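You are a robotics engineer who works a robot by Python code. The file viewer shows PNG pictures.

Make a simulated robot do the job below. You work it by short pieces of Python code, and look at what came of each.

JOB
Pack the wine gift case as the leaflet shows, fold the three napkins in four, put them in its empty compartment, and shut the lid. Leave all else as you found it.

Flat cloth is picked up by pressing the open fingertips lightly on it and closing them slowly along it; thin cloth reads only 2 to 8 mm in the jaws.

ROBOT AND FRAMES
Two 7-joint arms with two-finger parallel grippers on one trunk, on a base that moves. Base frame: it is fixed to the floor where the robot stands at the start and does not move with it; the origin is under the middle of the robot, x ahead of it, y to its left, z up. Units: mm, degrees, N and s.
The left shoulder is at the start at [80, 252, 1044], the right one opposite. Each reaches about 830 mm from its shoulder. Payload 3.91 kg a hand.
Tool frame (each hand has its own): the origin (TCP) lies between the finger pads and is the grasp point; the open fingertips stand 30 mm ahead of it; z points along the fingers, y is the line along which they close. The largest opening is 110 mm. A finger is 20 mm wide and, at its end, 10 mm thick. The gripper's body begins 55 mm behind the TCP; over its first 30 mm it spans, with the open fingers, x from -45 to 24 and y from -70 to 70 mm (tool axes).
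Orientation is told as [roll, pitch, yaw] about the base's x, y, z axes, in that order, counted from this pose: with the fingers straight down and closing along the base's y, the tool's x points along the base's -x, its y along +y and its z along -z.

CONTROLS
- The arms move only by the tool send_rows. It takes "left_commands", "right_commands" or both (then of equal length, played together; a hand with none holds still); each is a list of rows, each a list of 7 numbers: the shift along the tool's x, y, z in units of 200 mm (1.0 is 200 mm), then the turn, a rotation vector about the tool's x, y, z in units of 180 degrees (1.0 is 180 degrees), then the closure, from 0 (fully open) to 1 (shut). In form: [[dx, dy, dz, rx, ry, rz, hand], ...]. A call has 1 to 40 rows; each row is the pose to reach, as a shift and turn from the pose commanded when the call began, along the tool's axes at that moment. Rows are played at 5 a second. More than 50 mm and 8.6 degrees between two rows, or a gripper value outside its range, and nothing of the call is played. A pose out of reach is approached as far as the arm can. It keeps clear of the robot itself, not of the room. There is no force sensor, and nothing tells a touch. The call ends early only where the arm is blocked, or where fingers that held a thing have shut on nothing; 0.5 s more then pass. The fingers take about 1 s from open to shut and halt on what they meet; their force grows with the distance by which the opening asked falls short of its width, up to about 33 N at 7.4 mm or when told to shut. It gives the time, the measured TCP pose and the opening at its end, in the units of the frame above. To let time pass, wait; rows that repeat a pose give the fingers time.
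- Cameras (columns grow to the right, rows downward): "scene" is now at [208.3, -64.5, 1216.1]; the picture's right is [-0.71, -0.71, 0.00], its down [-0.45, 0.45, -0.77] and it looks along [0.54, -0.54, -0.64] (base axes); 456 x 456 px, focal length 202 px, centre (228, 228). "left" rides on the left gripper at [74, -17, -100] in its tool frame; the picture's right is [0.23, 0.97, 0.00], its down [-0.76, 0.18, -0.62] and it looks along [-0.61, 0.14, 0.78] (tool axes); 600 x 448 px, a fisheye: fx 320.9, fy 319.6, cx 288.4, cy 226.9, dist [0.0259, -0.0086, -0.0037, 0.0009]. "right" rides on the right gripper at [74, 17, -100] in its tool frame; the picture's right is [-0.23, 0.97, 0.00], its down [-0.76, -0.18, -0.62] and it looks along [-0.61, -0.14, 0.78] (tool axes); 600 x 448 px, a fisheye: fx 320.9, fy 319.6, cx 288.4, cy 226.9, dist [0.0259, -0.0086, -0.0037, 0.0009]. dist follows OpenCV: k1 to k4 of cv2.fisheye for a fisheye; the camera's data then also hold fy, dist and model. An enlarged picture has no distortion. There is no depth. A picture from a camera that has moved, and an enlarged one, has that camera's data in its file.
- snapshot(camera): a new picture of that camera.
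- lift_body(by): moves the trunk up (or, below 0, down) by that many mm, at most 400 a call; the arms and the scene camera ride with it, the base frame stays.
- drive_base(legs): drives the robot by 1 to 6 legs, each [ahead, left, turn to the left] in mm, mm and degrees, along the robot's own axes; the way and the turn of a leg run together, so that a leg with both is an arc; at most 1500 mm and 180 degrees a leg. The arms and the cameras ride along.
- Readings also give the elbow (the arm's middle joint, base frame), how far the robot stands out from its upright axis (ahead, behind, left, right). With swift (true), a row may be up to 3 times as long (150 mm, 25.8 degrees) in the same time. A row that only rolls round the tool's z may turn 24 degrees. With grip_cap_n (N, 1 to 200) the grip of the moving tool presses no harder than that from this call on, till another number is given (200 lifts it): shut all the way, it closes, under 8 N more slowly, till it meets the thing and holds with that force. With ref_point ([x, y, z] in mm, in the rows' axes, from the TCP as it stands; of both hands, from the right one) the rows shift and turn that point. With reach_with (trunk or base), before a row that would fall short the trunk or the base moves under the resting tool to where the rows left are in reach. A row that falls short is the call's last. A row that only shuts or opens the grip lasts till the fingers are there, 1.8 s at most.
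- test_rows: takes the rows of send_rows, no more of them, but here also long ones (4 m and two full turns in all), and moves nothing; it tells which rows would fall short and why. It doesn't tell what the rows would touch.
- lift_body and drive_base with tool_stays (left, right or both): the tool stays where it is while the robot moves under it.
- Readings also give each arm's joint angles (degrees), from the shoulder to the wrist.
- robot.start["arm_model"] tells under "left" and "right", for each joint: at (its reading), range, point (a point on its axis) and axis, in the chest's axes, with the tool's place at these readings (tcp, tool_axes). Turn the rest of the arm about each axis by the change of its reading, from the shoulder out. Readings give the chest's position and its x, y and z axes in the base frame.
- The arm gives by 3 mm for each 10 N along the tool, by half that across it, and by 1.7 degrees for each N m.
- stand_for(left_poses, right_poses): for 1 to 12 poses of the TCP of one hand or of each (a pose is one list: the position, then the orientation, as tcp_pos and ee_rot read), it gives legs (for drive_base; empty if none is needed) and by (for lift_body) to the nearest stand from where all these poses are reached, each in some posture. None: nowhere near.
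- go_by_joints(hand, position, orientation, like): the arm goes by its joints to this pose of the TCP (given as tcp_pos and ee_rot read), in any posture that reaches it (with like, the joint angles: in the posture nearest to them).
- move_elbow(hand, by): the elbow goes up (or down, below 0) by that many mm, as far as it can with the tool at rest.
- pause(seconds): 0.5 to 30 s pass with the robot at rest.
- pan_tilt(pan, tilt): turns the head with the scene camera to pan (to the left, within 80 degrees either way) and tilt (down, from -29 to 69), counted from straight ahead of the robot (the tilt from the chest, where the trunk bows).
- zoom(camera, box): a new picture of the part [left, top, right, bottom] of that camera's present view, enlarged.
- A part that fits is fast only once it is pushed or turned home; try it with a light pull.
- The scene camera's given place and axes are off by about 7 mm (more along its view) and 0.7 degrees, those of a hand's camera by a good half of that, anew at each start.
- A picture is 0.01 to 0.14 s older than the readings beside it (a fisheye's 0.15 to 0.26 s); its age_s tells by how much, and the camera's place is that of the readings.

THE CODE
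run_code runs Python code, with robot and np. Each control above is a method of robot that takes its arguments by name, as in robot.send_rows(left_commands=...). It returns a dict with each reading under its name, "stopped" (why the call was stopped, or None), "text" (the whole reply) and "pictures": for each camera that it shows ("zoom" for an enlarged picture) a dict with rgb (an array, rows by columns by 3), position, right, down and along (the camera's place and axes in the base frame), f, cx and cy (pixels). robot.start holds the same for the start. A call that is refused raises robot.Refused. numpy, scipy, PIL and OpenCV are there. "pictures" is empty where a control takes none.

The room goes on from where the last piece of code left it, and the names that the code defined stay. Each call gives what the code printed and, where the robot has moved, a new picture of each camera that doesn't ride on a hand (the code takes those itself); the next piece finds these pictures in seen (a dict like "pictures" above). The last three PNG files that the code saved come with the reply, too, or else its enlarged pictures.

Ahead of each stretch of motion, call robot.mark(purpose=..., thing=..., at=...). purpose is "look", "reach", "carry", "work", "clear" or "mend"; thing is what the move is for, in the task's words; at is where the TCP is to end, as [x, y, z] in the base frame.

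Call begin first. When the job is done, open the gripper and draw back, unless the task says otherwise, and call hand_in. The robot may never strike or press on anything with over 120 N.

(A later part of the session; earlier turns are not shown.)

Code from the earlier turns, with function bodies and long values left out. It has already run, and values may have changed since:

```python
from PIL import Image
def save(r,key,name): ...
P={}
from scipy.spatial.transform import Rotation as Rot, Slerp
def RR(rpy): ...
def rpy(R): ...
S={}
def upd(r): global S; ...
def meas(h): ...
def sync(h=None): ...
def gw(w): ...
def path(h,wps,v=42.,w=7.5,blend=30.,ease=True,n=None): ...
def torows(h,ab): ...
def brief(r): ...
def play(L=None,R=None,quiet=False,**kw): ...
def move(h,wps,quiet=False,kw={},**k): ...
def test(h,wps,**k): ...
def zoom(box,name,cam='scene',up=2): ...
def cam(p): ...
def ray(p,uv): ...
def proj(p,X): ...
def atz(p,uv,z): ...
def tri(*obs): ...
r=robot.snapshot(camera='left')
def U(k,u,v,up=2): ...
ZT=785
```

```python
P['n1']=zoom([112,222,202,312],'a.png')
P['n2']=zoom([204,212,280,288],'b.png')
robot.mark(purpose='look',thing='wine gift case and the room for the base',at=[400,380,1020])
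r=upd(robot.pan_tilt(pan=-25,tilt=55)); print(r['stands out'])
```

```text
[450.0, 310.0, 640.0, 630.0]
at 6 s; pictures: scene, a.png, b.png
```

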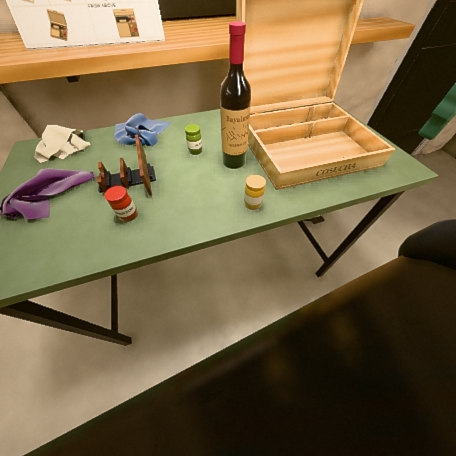

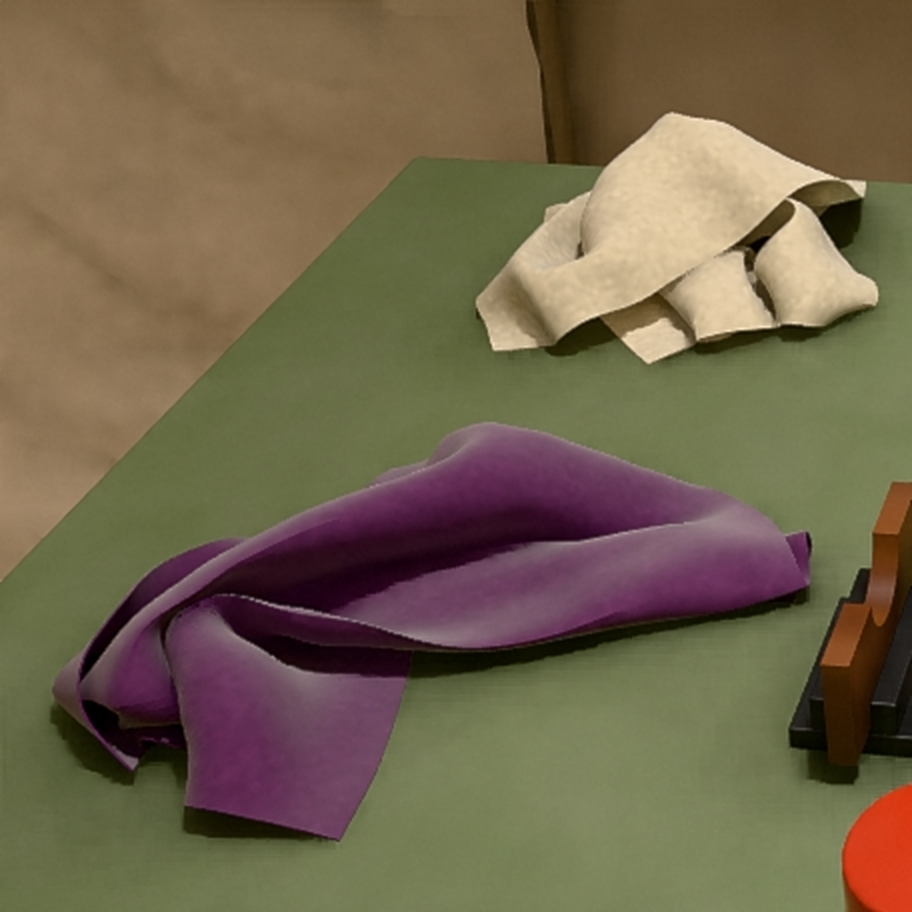

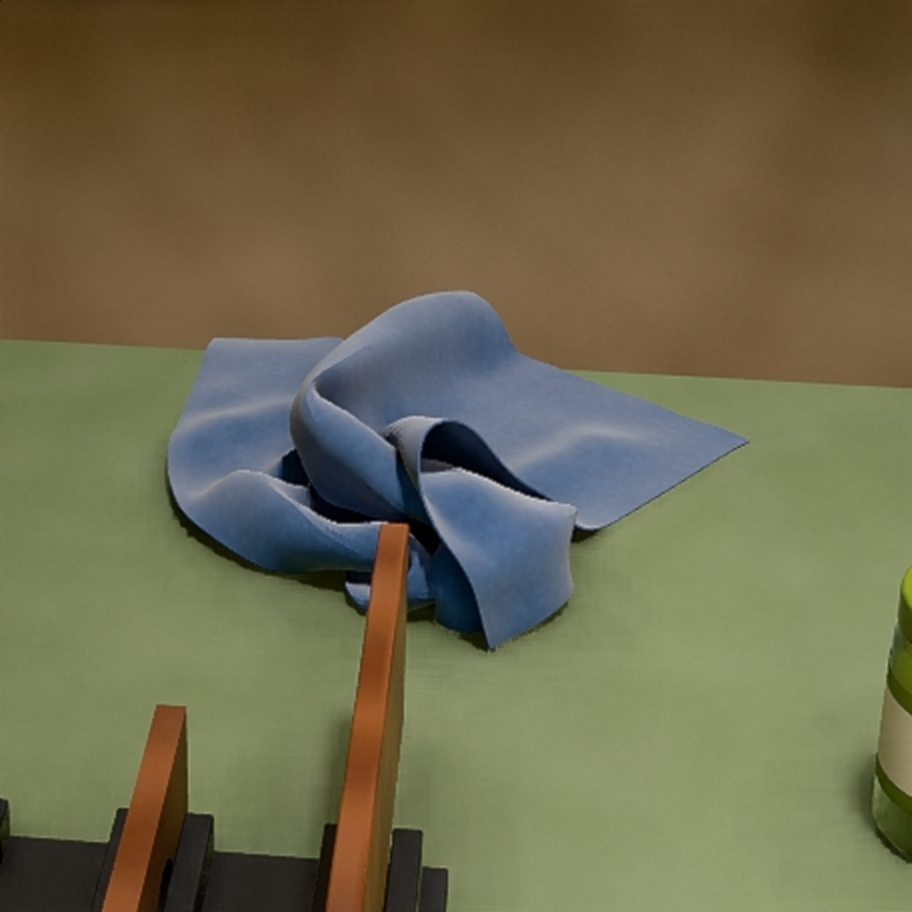

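```python
P['s3']=seen['scene']
P['c1']=zoom([240,80,400,240],'a.png')
P['c2']=zoom([290,90,366,166],'b.png')
P['c3']=zoom([220,0,380,160],'c.png')
print(P['s3']['position'])
```

```text
[ 212.9  -32.6 1195.6]
at 6 s; pictures: a.png, b.png, c.png
```

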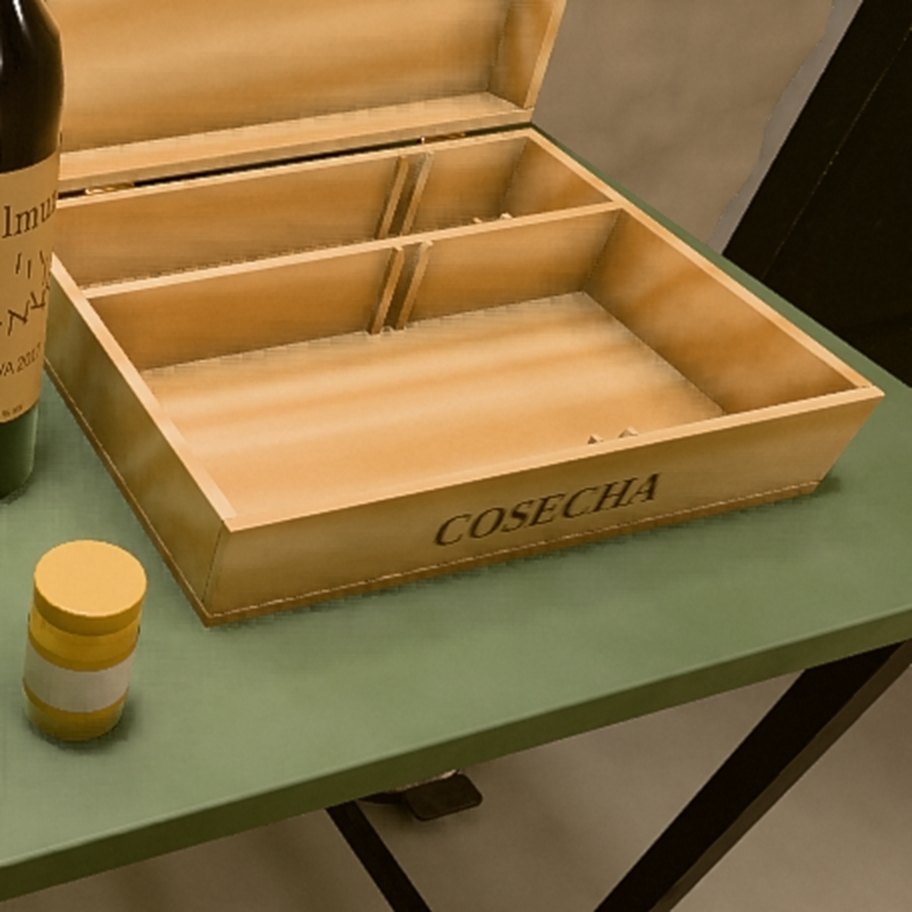

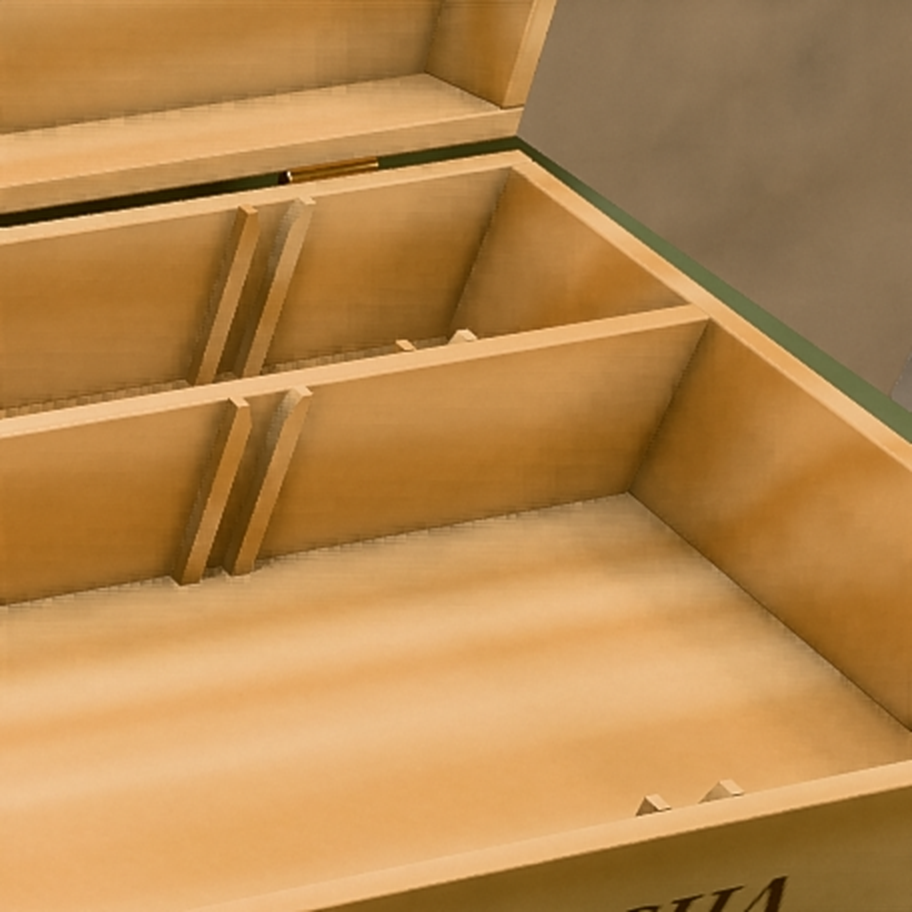

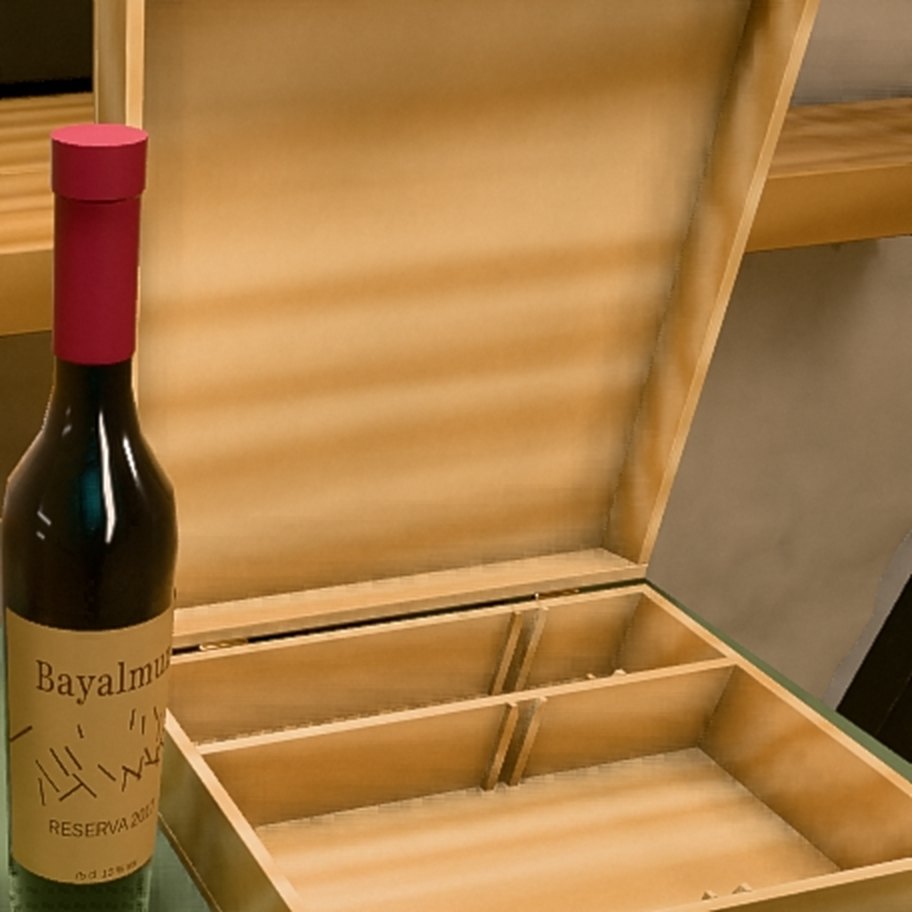

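```python
ZT=790
def vert(k,bot,top,zb,up=2):
    B=atz(*U(k,*bot,up=up),zb); o,d=ray(*U(k,*top,up=up))
    t=np.dot((B-o)[:2],d[:2])/np.dot(d[:2],d[:2]); T=o+t*d
    return B,T
print('FL',vert('c1',(208,626),(230,531),ZT))
print('FR',vert('c1',(814,492),(885,393),ZT))
ZW=853
pts=dict(FLo=('c1',230,531),FRo=('c1',885,393),BRo=('c2',519,150),BRi=('c2',511,168),midR_front=('c2',710,317),midR_back=('c2',693,305),midL_front=('c1',91,298),midL_back=('c1',85,289),FRi=('c1',858,386),FLi=('c1',236,518),
 ribB1=('c2',248,206),ribB2=('c2',307,198),ribM1=('c2',238,399),ribM2=('c2',303,389),ribF1=('c2',654,796),ribF2=('c2',728,782),ribN1=('c2',404,341),ribN2=('c2',466,331))
W={k:atz(*U(*v),ZW) for k,v in pts.items()}
e=W['FLo']-W['FRo']; yaw=np.degrees(np.arctan2(-e[0],e[1])); print(yaw,np.linalg.norm(e))
Rc=Rot.from_euler('z',yaw,degrees=True).as_matrix()
for k,v in W.items(): print(k,v,Rc.T@(v-W['FLo']))
print('lid TL',tri(U('r4',98,79),(P['z0'],(52,56))), 'TR',)
```

```text
FL (array([ 532.5, -333.4,  790. ]), array([ 533.6, -332.3,  848.7]))
FR (array([ 479.6, -690.4,  790. ]), array([ 481. , -689.8,  849.9]))
-8.171208712822986 358.95810588715557
FLo [ 529.6 -328.5  853. ] [0. 0. 0.]
FRo [ 478.6 -683.9  853. ] [   0. -359.    0.]
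BRo [ 777.4 -723.2  853. ] [ 301.3 -355.4    0. ]
BRi [ 769.2 -712.7  853. ] [ 291.8 -346.2    0. ]
midR_front [ 675.1 -701.   853. ] [ 197. -348.    0.]
midR_back [ 682.3 -701.7  853. ] [ 204.2 -347.6    0. ]
midL_front [ 723. -367.  853.] [196.9 -10.5   0. ]
midL_back [ 732.3 -368.5  853. ] [206.3 -10.7   0. ]
FRi [ 488.5 -676.6  853. ] [   8.8 -350.4    0. ]
FLi [ 535.9 -336.   853. ] [ 7.3 -6.5  0. ]
ribB1 [ 783.4 -625.1  853. ] [ 293.4 -257.5    0. ]
ribB2 [ 780.  -644.3  853. ] [ 292.7 -276.9    0. ]
ribM1 [ 695.6 -552.4  853. ] [ 196.2 -198.     0. ]
ribM2 [ 692.4 -571.8  853. ] [ 195.7 -217.6    0. ]
ribF1 [ 513.7 -527.8  853. ] [  12.6 -199.5    0. ]
ribF2 [ 510.5 -547.1  853. ] [  12.1 -219.     0. ]
ribN1 [ 701.1 -614.   853. ] [ 210.3 -258.2    0. ]
ribN2 [ 698.1 -633.4  853. ] [ 210.2 -277.8    0. ]
lid TL (array([ 859.4, -356.9, 1156.1]), array([0.9, 0.9])) TR
at 6 s; pictures: none, as the robot has not moved
```

```python
print('base near L',vert('r1',(120,610),(119,588),ZT))
print('base near R',vert('r1',(721,658),(724,636),ZT))
zb=ZT+8
for n,uv in dict(baseFR=(736,474),baseNR=(724,636),baseNL=(119,588)).items(): print(n,atz(*U('r1',*uv),zb))
print('rib',vert('r1',(695,629),(697,594),zb))
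print('cradle',vert('r1',(166,629),(159,512),zb),vert('r1',(196,630),(191,514),zb))
print('yoke',vert('r1',(391,647),(388,529),zb),vert('r1',(422,649),(420,531),zb))
print('div',vert('r1',(601,829),(604,598),zb),vert('r1',(634,830),(639,600),zb))
for n,uv,z in [('cr far',(255,296),840),('cr notch far',(232,357),840),('cr notch near',(200,440),840),('cr near',(175,513),840),('yk far',(459,310),840),('yk near',(404,530),840),('dv far',(682,128),866),('dv near',(621,599),866)]: print(n,atz(*U('r1',*uv),z))
P['r6']=zoom([85,130,165,210],'a.png')
P['r7']=zoom([172,96,272,216],'b.png')
```

```text
base near L (array([719.1, 116.7, 790. ]), array([719.2, 116.4, 797.3]))
base near R (array([702.5, -36.6, 790. ]), array([702.5, -37.2, 797.3]))
baseFR [761.4 -43.7 798. ]
baseNR [701.7 -37.1 798. ]
baseNL [718.4 116.2 798. ]
rib (array([704.1, -30. , 798. ]), array([704.1, -30.3, 809.4]))
cradle (array([704.2, 102. , 798. ]), array([704.4, 101.1, 835.2])) (array([703.8,  94.5, 798. ]), array([704.1,  93.3, 834.8]))
yoke (array([698.1,  45.5, 798. ]), array([698.1,  45. , 835.5])) (array([697.4,  37.7, 798. ]), array([697.5,  37.2, 835.4]))
div (array([642.4,  -5.9, 798. ]), array([642.3,  -6.3, 866.3])) (array([642.1, -13.4, 798. ]), array([642.1, -13.8, 866. ]))
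cr far [784.2  87.  840. ]
cr notch far [757.9  89.9 840. ]
cr notch near [725.   93.7 840. ]
cr near [698.6  96.  840. ]
yk far [777.9  31.2 840. ]
yk near [692.7  40.6 840. ]
dv far [827.4 -30.5 866. ]
dv near [642.4  -9.9 866. ]
at 6 s; pictures: a.png, b.png
```

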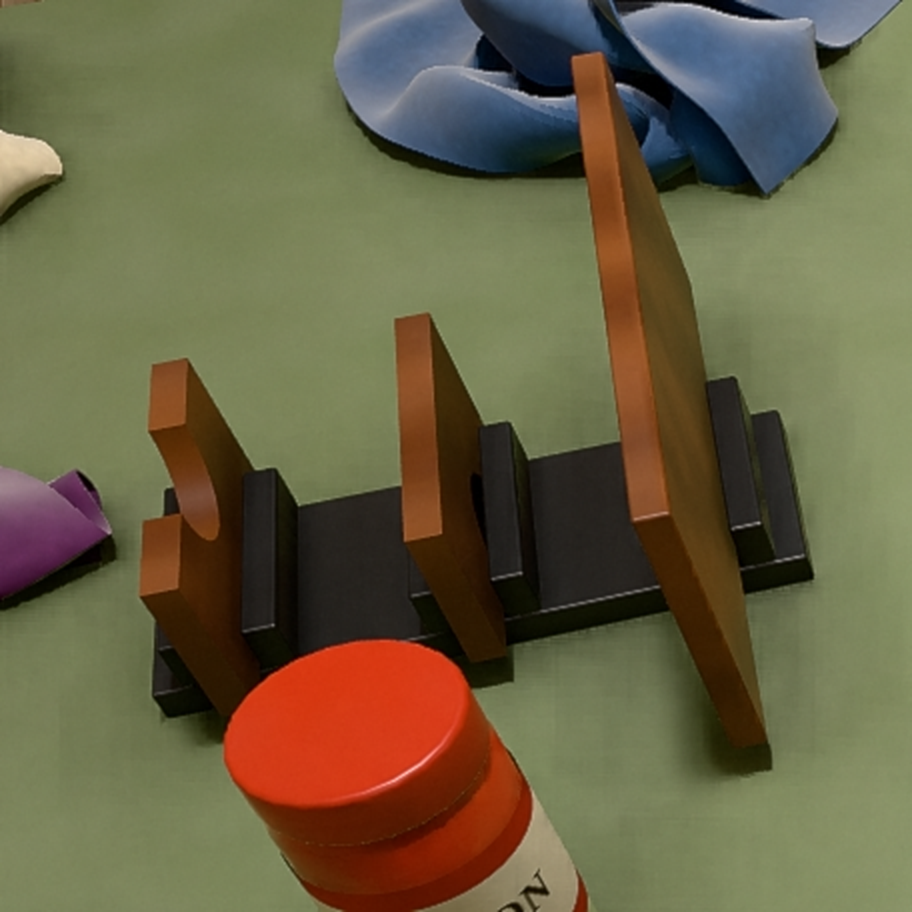

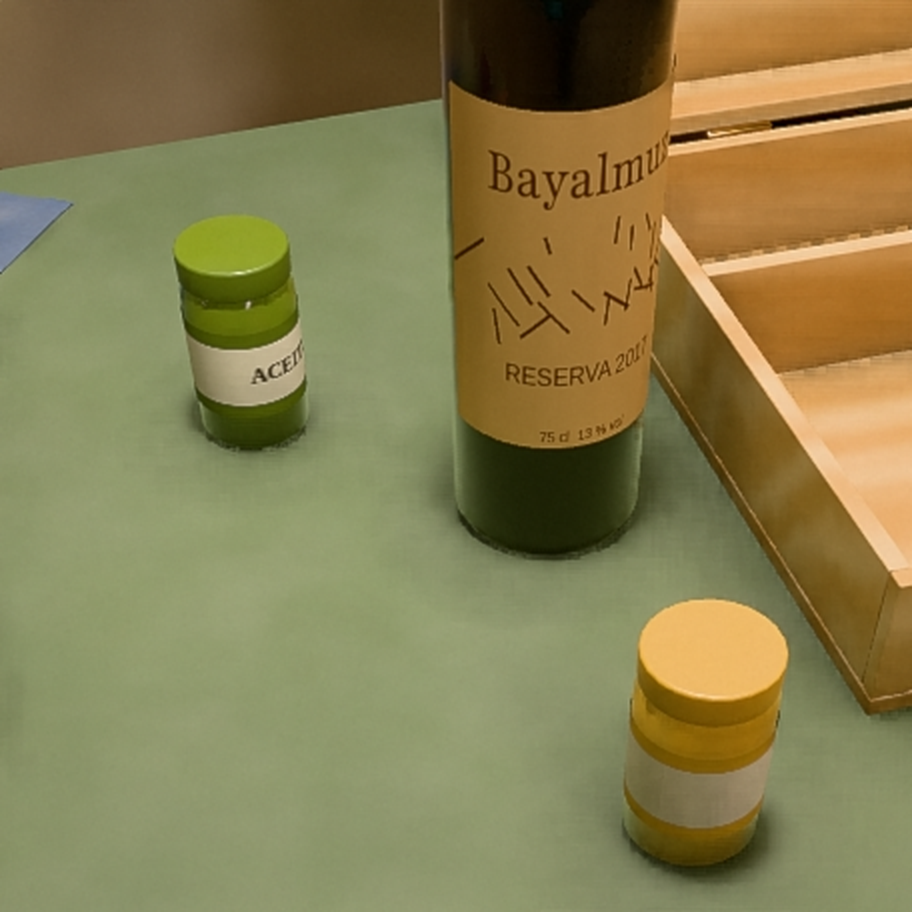

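```python
print('chair',tri((P['R0'],(6,38)),(P['s0'],(408,228))))
print('chair foot',atz(P['R0'],(173,13),0))
print('legs s3',atz(P['s3'],(320,274),0),atz(P['s3'],(129,342),0),'R0',atz(P['R0'],(222,70),0),atz(P['R0'],(510,60),0))
print('thing under',atz(P['s3'],(316,221),0))
# bottle and jars: from base outline
for n,(l,rr,f) in dict(bottle=((456,495),(639,490),(547,554)),green=((203,424),(307,420),(255,449)),yellow=((625,822),(759,822),(692,865))).items():
    a=atz(*U('r7',*l),ZT);b=atz(*U('r7',*rr),ZT);c=atz(*U('r7',*f),ZT); print(n,a,b,c,np.linalg.norm(a-b),(a+b)/2)
AM=robot.start['arm_model']
def chest(): return np.array(S['chest position'],float),np.array(S['chest axes'],float).T
def fk(h,q,ch=None):
    m=AM[h]; Rm=np.eye(3); t=np.zeros(3); pts=[]
    for i in range(7):
        p=np.array(m['point'][i]); a=np.array(m['axis'][i]); a=a/np.linalg.norm(a)
        pts.append(Rm@p+t)
        Ri=Rot.from_rotvec(a*np.radians(q[i]-m['at'][i])).as_matrix()
        t=t+Rm@(p-Ri@p); Rm=Rm@Ri
    tcp=Rm@np.array(m['tcp'])+t; Rt=Rm@np.array(m['tool_axes']).T
    o,C=ch if ch else chest()
    return C@tcp+o,C@Rt,np.array([C@p+o for p in pts])
for h in('left','right'):
    p,Rt,pts=fk(h,S[h+'_joint angles']); print(p,rpy(Rt),S[h+'_tcp_pos'],pts[3],S[h+'_elbow'],np.linalg.norm(pts[3]-pts[1]),np.linalg.norm(pts[5]-pts[3]),np.linalg.norm(p-pts[5]))
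```

```text
chair (array([ 156. , -808.2,  807.1]), array([2.5, 2.5]))
chair foot [ 162.8 -851.1    0. ]
legs s3 [ 414.2 -759.4    0. ] [538.1 380.8  -0. ] R0 [ 419.5 -748.1    0. ] [546.  349.1   0. ]
thing under [  755.5 -1005.8     0. ]
bottle [ 715.6 -246.6  790. ] [ 686.  -317.8  790. ] [ 665.2 -264.5  790. ] 77.11074412426888 [ 700.8 -282.2  790. ]
green [ 807.9 -166.4  790. ] [ 791.3 -208.7  790. ] [ 781.3 -180.9  790. ] 45.49300257815609 [ 799.6 -187.5  790. ]
yellow [ 523.3 -225.7  790. ] [ 503.3 -268.4  790. ] [ 496.1 -237.4  790. ] 47.109437587449136 [ 513.3 -247.   790. ]
[ 400.3  379.4 1019.8] [-0.   0.1 -0. ] [400.5, 379.7, 1020.3] [ 192.4  564.9 1077.6] [192.2, 565.1, 1077.8] 334.16589976321137 308.58381299657685 189.9850256075051
[ 347.1 -480.3 1050.2] [-0.5  0.1 -0.2] [347.1, -480.3, 1050.3] [  50.7 -550.2 1193.8] [51.1, -549.8, 1193.9] 334.164534801257 308.66268300481994 190.0770020678262
at 6 s; pictures: none, as the robot has not moved
```

```python
robot.mark(purpose='reach',thing='neck cradle in the rack',at=[520,-480,1130])
r=upd(robot.lift_body(by=80)); print(r['chest position'],r['chest axes'],r['stands out'],r['trunk travel left (down, up)'],r['stopped'],r['time_s'])
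r=upd(robot.drive_base(legs=[[180,0,0]])); print(r['text'])
sync()
```

```text
[49.7, 0.1, 1130.0] [[0.8815, 0.0, -0.4722], [0.0, 1.0, 0.0], [0.4722, 0.0, 0.8815]] [450.0, 300.0, 630.0, 640.0] [-386.0, 128.0] None 7.4
time_s: 9.2
left_tcp_pos: [580.1, 380.5, 1099.7]
left_ee_rot: [0.0, 0.1, 0.2]
left_grip_width: 110.0
left_joint angles: [127.6, 72.3, -69.5, 115.0, 106.3, -115.1, 47.0]
left_elbow: [371.1, 561.0, 1151.9]
right_tcp_pos: [527.8, -480.0, 1130.0]
right_ee_rot: [-0.5, 0.1, -0.1]
right_grip_width: 110.0
right_joint angles: [45.8, 111.9, 2.3, 111.2, 117.1, -101.0, 20.9]
right_elbow: [237.9, -560.0, 1249.0]
trunk travel left (down, up): [-385.0, 130.0]
robot x, y, heading: [180.8, 0.8, 0.2]
stands out: [450.0, 300.0, 630.0, 640.0]
chest position: [230.0, 0.2, 1130.1]
chest axes: [[0.8812, 0.0013, -0.4727], [-0.0014, 1.0, 0.0], [0.4727, 0.0007, 0.8812]]
head pan, tilt: [-25.1, 54.9]
at 9 s; pictures: scene
```

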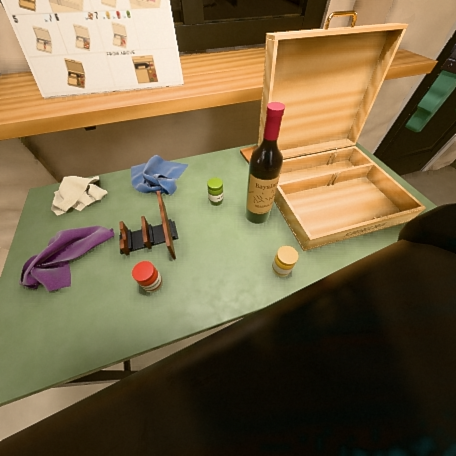

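```python
P['s4']=seen['scene']; print(P['s4']['position'])
P['d1']=zoom([215,120,291,196],'a.png')
P['d2']=zoom([108,186,188,266],'b.png')
P['d3']=zoom([270,120,430,280],'c.png')
```

```text
[ 370.6  -32.2 1275.3]
at 9 s; pictures: a.png, b.png, c.png
```

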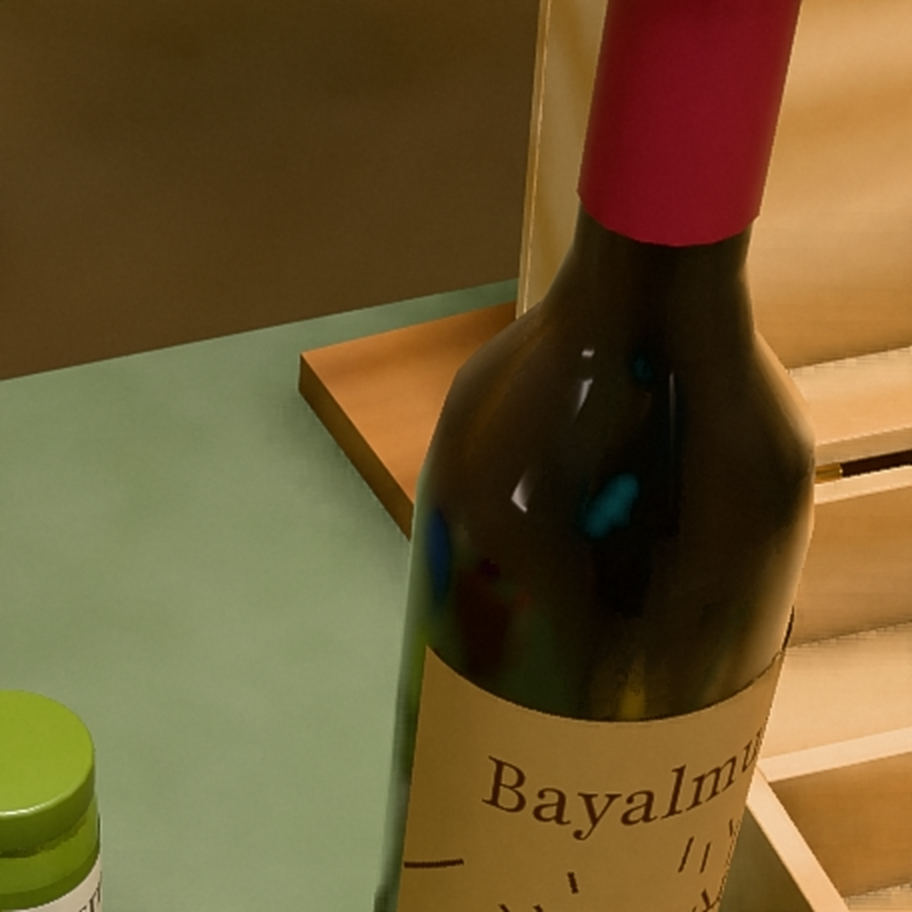

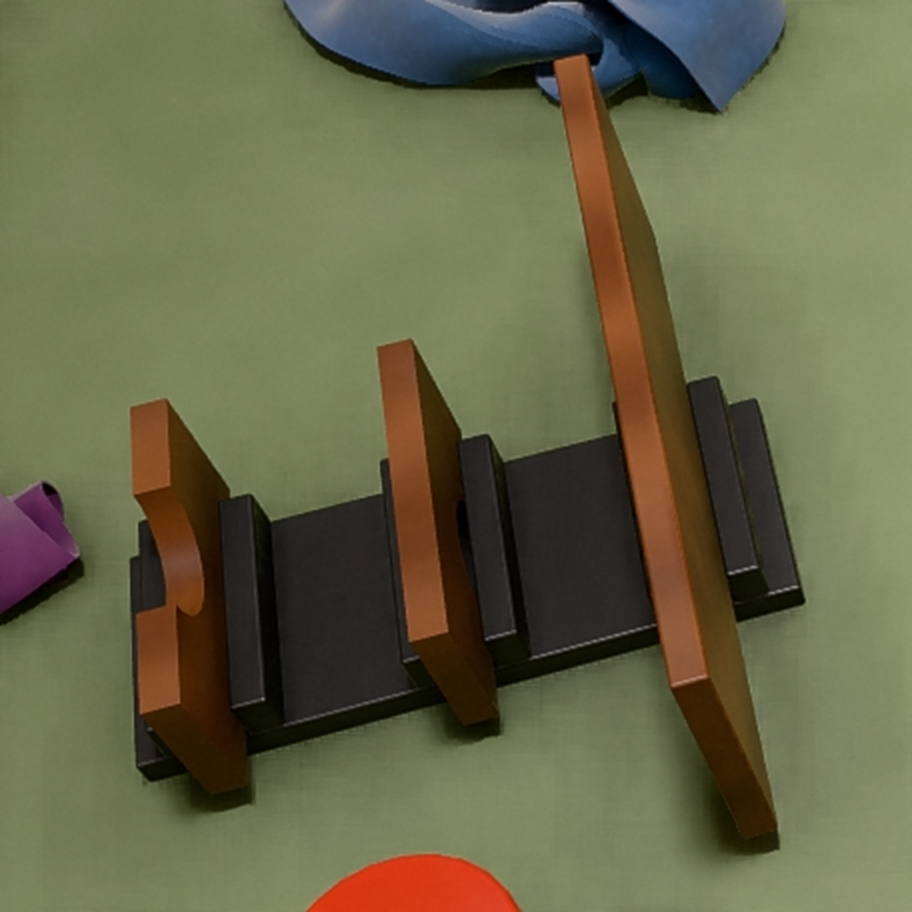

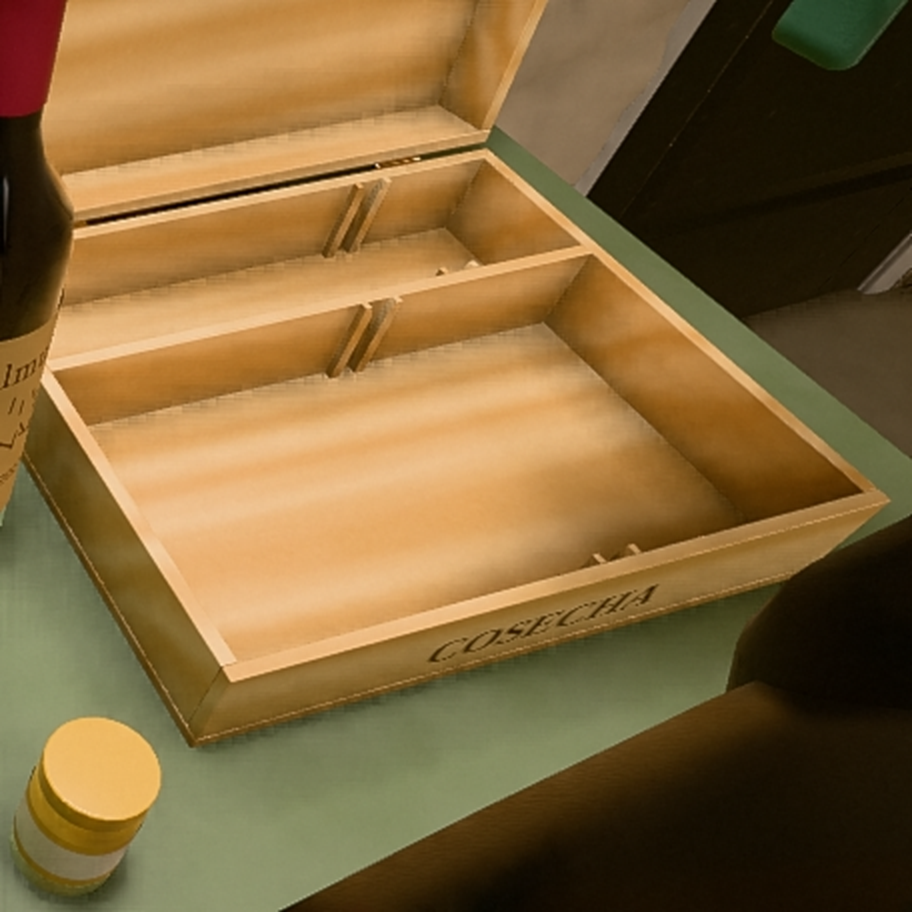

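```python
print('tray',vert('d1',(299,391),(301,353),ZT),atz(*U('d1',411,540),ZT),atz(*U('d1',516,301),806))
print('far edge',atz(*U('d1',0,379),ZT),atz(*U('d1',517,279),ZT))
for n,a,b,c in [('cr far',(149,404),(255,296),(170,362)),('cr near',(160,711),(175,513),(160,594)),('yk far',(395,344),(459,310),(412,316)),('yk near',(427,637),(404,530),(422,539)),('dv far',(571,58),(682,128),(587,55)),('dv near',(691,682),(621,599),(650,518))]:
    print(n,tri(U('d2',*a),U('r1',*b),U('r6',*c)),atz(*U('d2',*a),866 if n[0]=='d' else 835.5))
for n,a,b in [('FL',(231,683),(230,531)),('FR',(890,500),(885,393)),('BR',(488,149),(533,128))]:
    print(n,tri(U('d3',*a),U('c1',*b)),atz(*U('d3',*a),850),atz(*U('c1',*b),850))
def ori(yaw,pitch=0,roll=0): return RR([roll,pitch,yaw])
Rg=ori(-6.3,-20)
test('right',[([560,-330,1010],ori(-3,-10),0.3),([570,-150,990],ori(-6,-15),0.5),([690,100,920],Rg,gw(40)),([715,98,842],Rg,gw(40))])
```

```text
tray (array([ 990.8, -373.5,  790. ]), array([ 990.8, -373.5,  804.1])) [ 907.3 -370.3  790. ] [ 984.  -449.9  806. ]
far edge [1038.6 -286.4  790. ] [1016.2 -470.9  790. ]
cr far (array([778.8,  86.6, 848. ]), array([1.8, 3.3, 1.9])) [792.7  91.5 835.5]
cr near (array([693.2,  95.7, 849. ]), array([2.1, 3.5, 1.8])) [705.3 101.6 835.5]
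yk far (array([772.8,  31.6, 847.9]), array([1.7, 3.3, 1.9])) [786.4  34.7 835.5]
yk near (array([688.4,  41.3, 848.2]), array([1.9, 3.5, 1.9])) [699.7  45.1 835.5]
dv far (array([816.4, -29. , 876.7]), array([1.6, 3.2, 1.8])) [830.4 -28.  866. ]
dv near (array([633.5,  -8.6, 878.5]), array([1.5, 3.2, 1.8])) [643.3  -6.9 866. ]
FL (array([ 516.8, -316.4,  866.8]), array([0.2, 0.2])) [ 522.8 -327.9  850. ] [ 532.4 -331.1  850. ]
FR (array([ 468. , -658.1,  866.6]), array([0.1, 0.1])) [ 472.  -683.7  850. ] [ 480.9 -689.6  850. ]
BR (array([ 760.9, -704.1,  862.9]), array([0.1, 0.1])) [ 773.1 -725.   850. ] [ 782.2 -730.3  850. ]
right hand would fall short: row 12, 13, 14, 15, 16, 17, 18, 19, 20 (row 12: joint 2 at its end (1 is at the shoulder); short by 33.0 mm and 1.0 degrees; another posture of the arm reaches the last pose; with reach_with the robot looks for a place from which the rows are in reach)
at 9 s; pictures: scene
```

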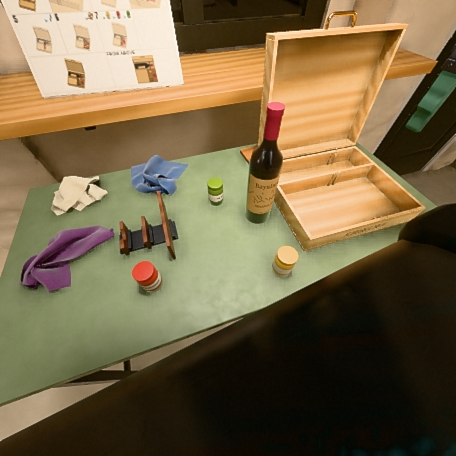

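```python
from scipy.optimize import least_squares
def ik(h,p,Rt,q0,ch=None,wq=0.02):
    rg=np.array(AM[h]['range']); q0=np.clip(np.array(q0,float),rg[:,0]+1,rg[:,1]-1)
    def f(q):
        a,b,_=fk(h,q,ch); return np.r_[a-p,Rot.from_matrix(Rt@b.T).as_rotvec()*200,wq*(q-q0)]
    s=least_squares(f,q0,bounds=(rg[:,0],rg[:,1]),max_nfev=40)
    return s.x,np.linalg.norm(s.fun[:6])
def trace(h,ab,q0=None,ch=None,every=1):
    q=np.array(S[h+'_joint angles'] if q0 is None else q0)
    for i,(p,Rt,g) in enumerate(ab):
        q,e=ik(h,p,Rt,q,ch); pts=fk(h,q,ch)[2]
        if i%every==0 or i==len(ab)-1: print(i,p,rpy(Rt),'q',q.round(),'e%.1f'%e,'elb',pts[3].round(),'wr',pts[5].round())
    return q
ab=path('right',[([570,-330,1030],ori(-3,-10),0.3),([590,-150,1000],ori(-6,-15),0.5),([690,100,920],Rg,gw(40)),([715,98,842],Rg,gw(40))])
trace('right',ab,every=2)
import io,contextlib
def tq(h,wps,**k):
    ab=path(h,wps,**k)
    if len(ab)>40: ab=[ab[i] for i in np.linspace(0,len(ab)-1,40).astype(int)]
    return robot.test_rows(**{h+'_commands':torows(h,ab)})['text']
print(tq('right',[([660,-280,1160],ori(-3,-20),0.3),([690,-100,1100],Rg,0.5),([690,100,920],Rg,gw(40)),([715,98,842],Rg,gw(40))]))
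```

```text
0 [ 532.6 -463.  1118.7] [-0.5 -1.  -0.4] q [ 44. 112.   3. 114. 117. -98.  24.] e0.0 elb [ 243. -560. 1249.] wr [ 529. -461. 1309.]
2 [ 550.7 -398.5 1075.7] [-0.3 -5.4 -1.7] q [ 33. 114.   9. 125. 115. -83.  37.] e0.0 elb [ 266. -553. 1265.] wr [ 533. -397. 1265.]
4 [ 569.  -329.3 1033.1] [ -0. -10.  -3.] q [ 17. 123.  18. 132. 110. -66.  53.] e0.0 elb [ 313. -525. 1302.] wr [ 536. -328. 1220.]
6 [ 579.1 -248.5 1016.4] [ -0.  -12.3  -4.4] q [  5. 138.  29. 135. 109. -54.  70.] e0.0 elb [ 374. -461. 1348.] wr [ 539. -245. 1202.]
8 [ 588.6 -166.4 1002.5] [ -0.  -14.5  -5.7] q [-10. 147.  47. 132. 102. -57.  90.] e0.0 elb [ 445. -414. 1336.] wr [ 541. -162. 1187.]
10 [613.9 -90.1 980.8] [ -0.  -16.2  -6.1] q [-54. 147.  90. 125.  82. -90.  98.] e10.8 elb [ 541. -408. 1161.] wr [ 560.  -99. 1163.]
12 [643.8 -15.5 957. ] [ -0.  -17.7  -6.2] q [-60. 147.  90. 122.  73. -79.  95.] e66.8 elb [ 543. -408. 1132.] wr [ 578. -101. 1133.]
14 [673.6  59.1 933.1] [ -0.  -19.2  -6.3] q [-66. 147.  90. 120.  65. -67.  93.] e124.8 elb [ 543. -408. 1101.] wr [ 591. -103. 1098.]
16 [701.6  99.1 883.9] [ -0.  -20.   -6.3] q [-66. 147.  83. 116.  60. -56.  93.] e161.7 elb [ 542. -408. 1095.] wr [ 605. -108. 1056.]
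18 [715.  98. 842.] [ -0.  -20.   -6.3] q [-66. 147.  78. 114.  58. -51.  94.] e168.9 elb [ 542. -408. 1093.] wr [ 613. -115. 1028.]
right hand would fall short: row 11, 12, 13, 14, 15, 16, 17, 18, 19, 20, 21 (row 11: joint 2 at its end (1 is at the shoulder); short by 16.0 mm and 0.0 degrees; another posture of the arm reaches the last pose; with reach_with the robot looks for a place from which the rows are in reach)
at 9 s; pictures: scene
```

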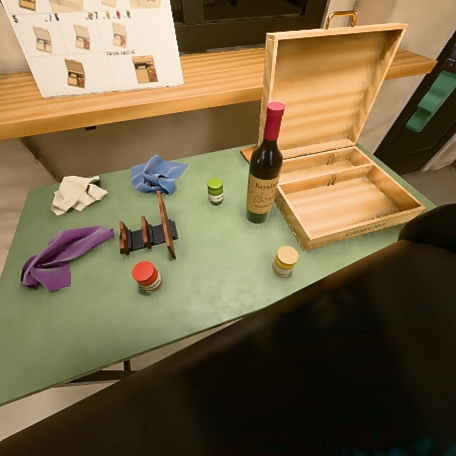

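```python
def allik(h,p,Rt,N=40,ch=None,seed=0):
    rg=np.array(AM[h]['range']); rs=np.random.RandomState(seed); out=[]
    for _ in range(N):
        q,e=ik(h,np.array(p,float),Rt,rs.uniform(rg[:,0],rg[:,1]),ch,wq=0.005)
        if e<1.5 and not any(np.abs(q-o).max()<20 for o in out): out.append(q)
    out.sort(key=lambda q:(q[5]>0,q[0]))
    for q in out: print(q.round(),'elb',fk(h,q,ch)[2][3].round())
    return out
print('rack');allik('right',[715,98,842],Rg)
print('mid');allik('right',[570,-280,1000],ori(-6,-10))
print('slot');allik('right',[712,-627,842],ori(-8,-20));
```

```text
rack
[  68.  -23.  -39.   74.   -6. -105.   48.] elb [ 456. -104.  904.]
[  79.  -13.  -55.   74.   17. -104.   64.] elb [ 504. -151.  931.]
[ 95.  -6. -78.  74.  44. -94.  81.] elb [ 552. -186.  997.]
[  89.   -8.  -70.   74. -145.   98. -104.] elb [ 538. -178.  971.]
[ 125.  -10. -117.   74.  -97.   65.  -85.] elb [ 570. -166. 1144.]
mid
[-52. 112.  93. 136.  92. -93.  74.] elb [ 398. -549. 1149.]
[-18. 116.  55. 136.  97. -78.  72.] elb [ 381. -541. 1223.]
[  2. 128.  30. 136. 103. -62.  69.] elb [ 366. -506. 1302.]
[ 12. 146.  13. 136. 116. -42.  60.] elb [ 354. -432. 1381.]
[  87.   58.  -39.  136.   85. -115.   73.] elb [ 424. -525. 1042.]
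[116.  67. -73. 136.  90. -98.  74.] elb [ 404. -547. 1123.]
[ -16.  116.   53.  136.  -83.   77. -108.] elb [ 380. -539. 1229.]
[   8.  135.   21.  136.  -72.   53. -114.] elb [ 360. -477. 1340.]
[  89.   59.  -41.  136.  -95.  114. -107.] elb [ 423. -528. 1049.]
[ 109.   66.  -66.  136.  -91.  101. -106.] elb [ 407. -545. 1109.]
[ 129.   68.  -88.  136.  -88.   93. -106.] elb [ 397. -549. 1151.]
slot
[-38. 109.  36.  73. 107. -43.   2.] elb [ 373. -560. 1150.]
[ -33.  147.  -27.   73. -138.  -30.  -66.] elb [ 499. -444. 1228.]
[ -29.  139.  -18.   73. -164.  -26.  -49.] elb [ 471. -475. 1230.]
[-26. 127.  -1.  73. 150. -28. -19.] elb [ 427. -519. 1212.]
[ 55.  60.  -9.  73.  58. -80.  -3.] elb [ 353. -537.  981.]
[ 56.  44.  13.  73.  37. -93. -14.] elb [ 383. -488.  927.]
[ 63.  69. -30.  73.  71. -71.   2.] elb [ 345. -557. 1026.]
[  64.   29.   32.   73.   12. -100.  -30.] elb [ 434. -427.  905.]
[ 83.  75. -61.  73.  82. -62.   4.] elb [ 347. -567. 1068.]
[ 99.   7.  83.  73. -50. -86. -71.] elb [ 558. -323. 1017.]
[-28. 137. -14.  73.   6.  26. 137.] elb [ 462. -485. 1228.]
[-26. 129.  -4.  73. -23.  27. 157.] elb [ 433. -513. 1216.]
[  54.   52.    4.   73. -132.   88.  172.] elb [ 366. -513.  949.]
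[ 77.  16.  53.  73. 164. 100. 131.] elb [ 496. -366.  928.]
[116.   9. 106.  73. 107.  70. 100.] elb [ 572. -330. 1102.]
[130.  15. 125.  73.  87.  53.  98.] elb [ 559. -363. 1170.]
[144.  29. 147.  73.  55.  35. 107.] elb [ 515. -425. 1222.]
at 9 s; pictures: none, as the robot has not moved
```

```python
print('leaflet',tri((P['s2'],(189,189.5)),(P['s4'],(42,97.5))),tri((P['s2'],(278.6,194)),(P['s4'],(183.5,86))))
print('lid TL',tri(U('r4',98,79),(P['s4'],(274,34))),'TR',tri((P['z0'],(266,44)),(P['s4'],(408.5,25))))
print('bottle top',tri(U('r4',105,353),(P['s4'],(276,105.5)),U('c3',100,137)))
CO=np.array([526,-329,790.]); CY=-8.1
def Rz(a): return Rot.from_euler('z',a,degrees=True).as_matrix()
def C2B(p): return CO+Rz(CY)@np.array(p,float)
def B2C(p): return (np.array(p,float)-CO)@Rz(CY)
def armpts(h,q,ch=None,w=110):
    p,Rt,pts=fk(h,q,ch); out=[]
    for a,b,rr,nm in[(pts[1],pts[3],68,'upper'),(pts[3],pts[5],62,'fore'),(pts[5],p-Rt[:,2]*110,48,'wrist')]:
        for t in np.linspace(0,1,7): out.append((a+(b-a)*t,rr,nm))
    return out+handpts(h,p,Rt,w)
def handpts(h,p,Rt,w=110):
    out=[]
    for x in(-45,-10,24):
        for y in(-70,-35,0,35,70):
            for z in(-55,-85,-110): out.append((p+Rt@np.array([x,y,z]),0,'body'))
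    out.append((p+Rt@np.array([84,17 if h=='right' else -17,-112]),32,'cam'))
    for y in(-1,1):
        for z in(25,0,-25): out.append((p+Rt@np.array([0,y*(w/2+5),z]),8,'finger'))
    return out
def dcyl(p,c,rad,z1): 
    dr=np.hypot(p[0]-c[0],p[1]-c[1])-rad; dz=p[2]-z1
    return np.hypot(max(dr,0),max(dz,0))+min(max(dr,dz),0)
def dbox(p,lo,hi):
    d=np.maximum(np.array(lo)-p,p-np.array(hi)); return np.linalg.norm(np.maximum(d,0))+min(d.max(),0)
LEAN=6
def dlid(p):
    c=B2C(p)-np.array([304,0,62]); c=Rot.from_euler('y',LEAN,degrees=True).as_matrix().T@c
    return min(dbox(c,[0,-360,0],[46,0,302]),dbox(c,[15,-220,300],[30,-140,335]))
OBS={'bottle':lambda p:min(dcyl(p,(697,-280),39,1020),dcyl(p,(697,-280),18,1110)),'lid':dlid,'case':lambda p:dbox(B2C(p),[0,-360,0],[302,0,60]),
 'yellow':lambda p:dcyl(p,(510,-245),24,872),'red':lambda p:dcyl(p,(603,55),24,872),'green':lambda p:dcyl(p,(798,-186),24,872),'table':lambda p:p[2]-790}
def clear(h,qs,ch=None,w=110,obs=None):
    res={}
    for i,q in enumerate(qs):
        for p,rr,nm in armpts(h,q,ch,w):
            for k,f in OBS.items():
                if obs and k not in obs: continue
                d=f(p)-rr
                if k not in res or d<res[k][0]: res[k]=(round(d),nm,i)
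    print(res)
def qpath(h,ab,q0=None,ch=None):
    q=np.array(S[h+'_joint angles'] if q0 is None else q0); qs=[]
    for p,Rt,g in ab:
        q,e=ik(h,p,Rt,q,ch); qs.append(q)
        if e>2: print('ik err',len(qs),round(e))
    return qs
q0=np.array(S['right_joint angles'])
for tgt,Rt,like in [([575,-200,1020],ori(-6,-12),[125,50,-85,130,90,-98,80]),([680,100,940],Rg,[115,-8,-100,80,70,-80,85]),([600,-60,1000],Rg,[125,20,-95,110,80,-90,85])]:
    q1,e=ik('right',np.array(tgt,float),Rt,like); print(q1,e)
    qs=[q0+(q1-q0)*t for t in np.linspace(0,1,13)]
    for q in qs[::2]:
        p,Rt_,pts=fk('right',q); print('  ',p,rpy(Rt_),pts[3])
    clear('right',qs)
```

```text
leaflet (array([1243.9,  197.1,  991. ]), array([3.1, 3.1])) (array([1124.9, -224.4,  998.9]), array([1.9, 1.9]))
lid TL (array([ 833.7, -345.9, 1162.7]), array([5.4, 5.4])) TR (array([ 799.9, -706.9, 1157. ]), array([1.7, 1.7]))
bottle top (array([ 684.2, -274.3, 1104. ]), array([3.7, 1.7, 2. ]))
[127.3  51.9 -81.8 134.2  92.7 -96.8  88.3] 0.0014867407725607698
   [ 527.8 -479.6 1129.8] [-0.5  0.1 -0.1] [ 239.1 -560.2 1249. ]
   [ 528.6 -471.2 1080.2] [ 5.7 -0.  -8.3] [ 241.2 -578.7 1189.4]
   [ 544.3 -432.9 1040.8] [ 10.2   0.8 -12.1] [ 269.1 -584.8 1138.2]
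   [ 564.2 -374.3 1018.8] [ 12.1   0.9 -12.5] [ 316.7 -578.5 1105.6]
   [ 578.1 -307.8 1012.8] [ 11.   -0.9 -10.9] [ 374.2 -560.4 1098.2]
   [ 580.9 -246.  1015.7] [ 6.8 -5.2 -8.5] [ 430.1 -531.9 1117.7]
   [ 575. -200. 1020.] [ -0. -12.  -6.] [ 473.6 -494.9 1160.9]
{'bottle': (50, 'body', 8), 'lid': (231, 'fore', 7), 'case': (119, 'finger', 8), 'yellow': (119, 'finger', 11), 'red': (204, 'finger', 12), 'green': (214, 'finger', 10), 'table': (179, 'finger', 8)}
[121.8  -3.9 -94.3  84.7  74.1 -87.6  95.9] 0.0022687953499426483
   [ 527.8 -479.6 1129.8] [-0.5  0.1 -0.1] [ 239.1 -560.2 1249. ]
   [ 568.  -481.8 1041.2] [ 14.    1.3 -13.7] [ 269.6 -584.5 1142.1]
   [ 630.2 -410.5  965.1] [ 22.4   7.8 -18.8] [ 342.4 -566.1 1057.7]
   [ 686.7 -283.6  926.4] [ 23.4  12.1 -17.7] [ 436.  -508.  1017.3]
   [ 711.9 -135.5  922. ] [ 18.1   9.9 -14.7] [ 521.7 -418.9 1026.7]
   [703.1  -1.3 931.3] [  9.2  -0.8 -11.2] [ 573.6 -311.1 1074.9]
   [680. 100. 940.] [ -0.  -20.   -6.3] [ 577.4 -198.5 1139.1]
{'bottle': (-56, 'fore', 7), 'lid': (91, 'fore', 6), 'case': (31, 'finger', 6), 'yellow': (135, 'upper', 9), 'red': (64, 'finger', 12), 'green': (70, 'finger', 7), 'table': (79, 'finger', 7)}
[129.6  24.3 -90.  124.   82.  -93.6 105.6] 0.00410739147623472
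   [ 527.8 -479.6 1129.8] [-0.5  0.1 -0.1] [ 239.1 -560.2 1249. ]
   [ 543.8 -468.2 1061.8] [  8.9   0.4 -11. ] [ 254.8 -582.8 1166.2]
   [ 578.7 -407.7 1011.8] [ 15.1   2.8 -15.4] [ 307.3 -580.  1099.8]
   [ 612.2 -314.8  991.2] [ 16.8   3.6 -15.2] [ 383.  -552.6 1066.4]
   [ 626.4 -211.9  993. ] [ 14.2   0.5 -12.8] [ 462.4 -503.6 1073. ]
   [ 618.  -121.4 1000.2] [ 8.2 -7.4 -9.8] [ 525.6 -437.7 1116.1]
   [ 600.  -60. 1000.] [ -0.  -20.   -6.3] [ 557.7 -360.7 1183. ]
{'bottle': (6, 'body', 6), 'lid': (186, 'fore', 6), 'case': (92, 'finger', 6), 'yellow': (108, 'finger', 8), 'red': (102, 'finger', 12), 'green': (168, 'finger', 7), 'table': (152, 'finger', 7)}
at 9 s; pictures: none, as the robot has not moved
```

```python
LEAN=3.5
robot.mark(purpose='reach',thing='neck cradle in the rack',at=[690,101,915])
r=upd(robot.go_by_joints(hand='right',position=[570,-195,1020],orientation=[0,-12,-6],like=[127,52,-82,134,93,-97,88])); brief(r); sync('right')
wps=[([610,-40,1000],ori(-6.3,-17),0.4),([690,101,915],Rg,gw(40))]
ab=path('right',wps); clear('right',qpath('right',ab),w=60); print(tq('right',wps+[([715,98,842],Rg,gw(40))]))
```

```text
t=12.9 stopped=None
 left: [ 579.8  380.4 1099.7] [0.  0.1 0.2] w=110.0 q=[ 127.4   72.3  -69.5  115.1  106.2 -115.    46.9] elb=[ 371.1  561.  1151.9]
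 right: [ 570.2 -195.4 1019.5] [  0.1 -11.8  -6.1] w=110.0 q=[124.9  50.9 -79.3 134.8  92.5 -98.2  89.8] elb=[ 478.1 -491.  1154.9]
{'bottle': (34, 'upper', 6), 'lid': (210, 'upper', 5), 'case': (181, 'finger', 0), 'yellow': (123, 'finger', 0), 'red': (57, 'finger', 7), 'green': (205, 'finger', 5), 'table': (94, 'finger', 9)}
every row is in reach
at 13 s; pictures: scene
```

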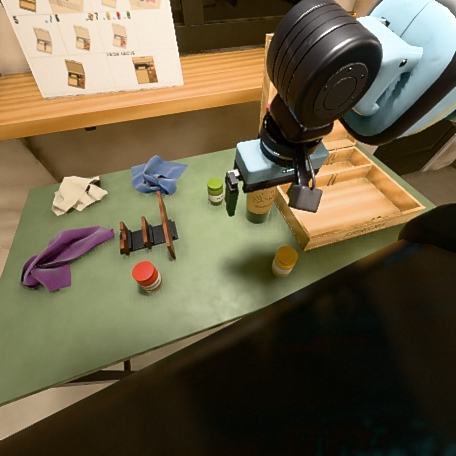

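```python
def snap(cam,key,name=None):
    r=robot.snapshot(camera=cam); p=r['pictures'][cam]; P[key]=p
    if cam!='scene': p['tcp']=meas(cam)
    if name: Image.fromarray(p['rgb']).save(name)
    return p
snap('right','R1','a.png')
r=move('right',wps)
snap('right','R2','b.png')
P['h1']=zoom([190,110,390,310],'c.png',cam='right',up=1.5) if False else zoom([190,110,390,310],'c.png',cam='right')
```

```text
t=15.5 stopped=None
 left: [ 579.8  380.2 1100.1] [0.  0.  0.1] w=110.0 q=[ 127.5   72.3  -69.4  115.   106.3 -115.1   47. ] elb=[ 371.1  561.  1151.9]
 right: [690.  101.7 915.1] [  0.  -20.1  -6.4] w=38.9 q=[117.   -4.5 -93.4  81.9  69.2 -87.8  94. ] elb=[ 577.1 -195.2 1112. ]
at 16 s; pictures: scene, a.png, b.png, c.png
```

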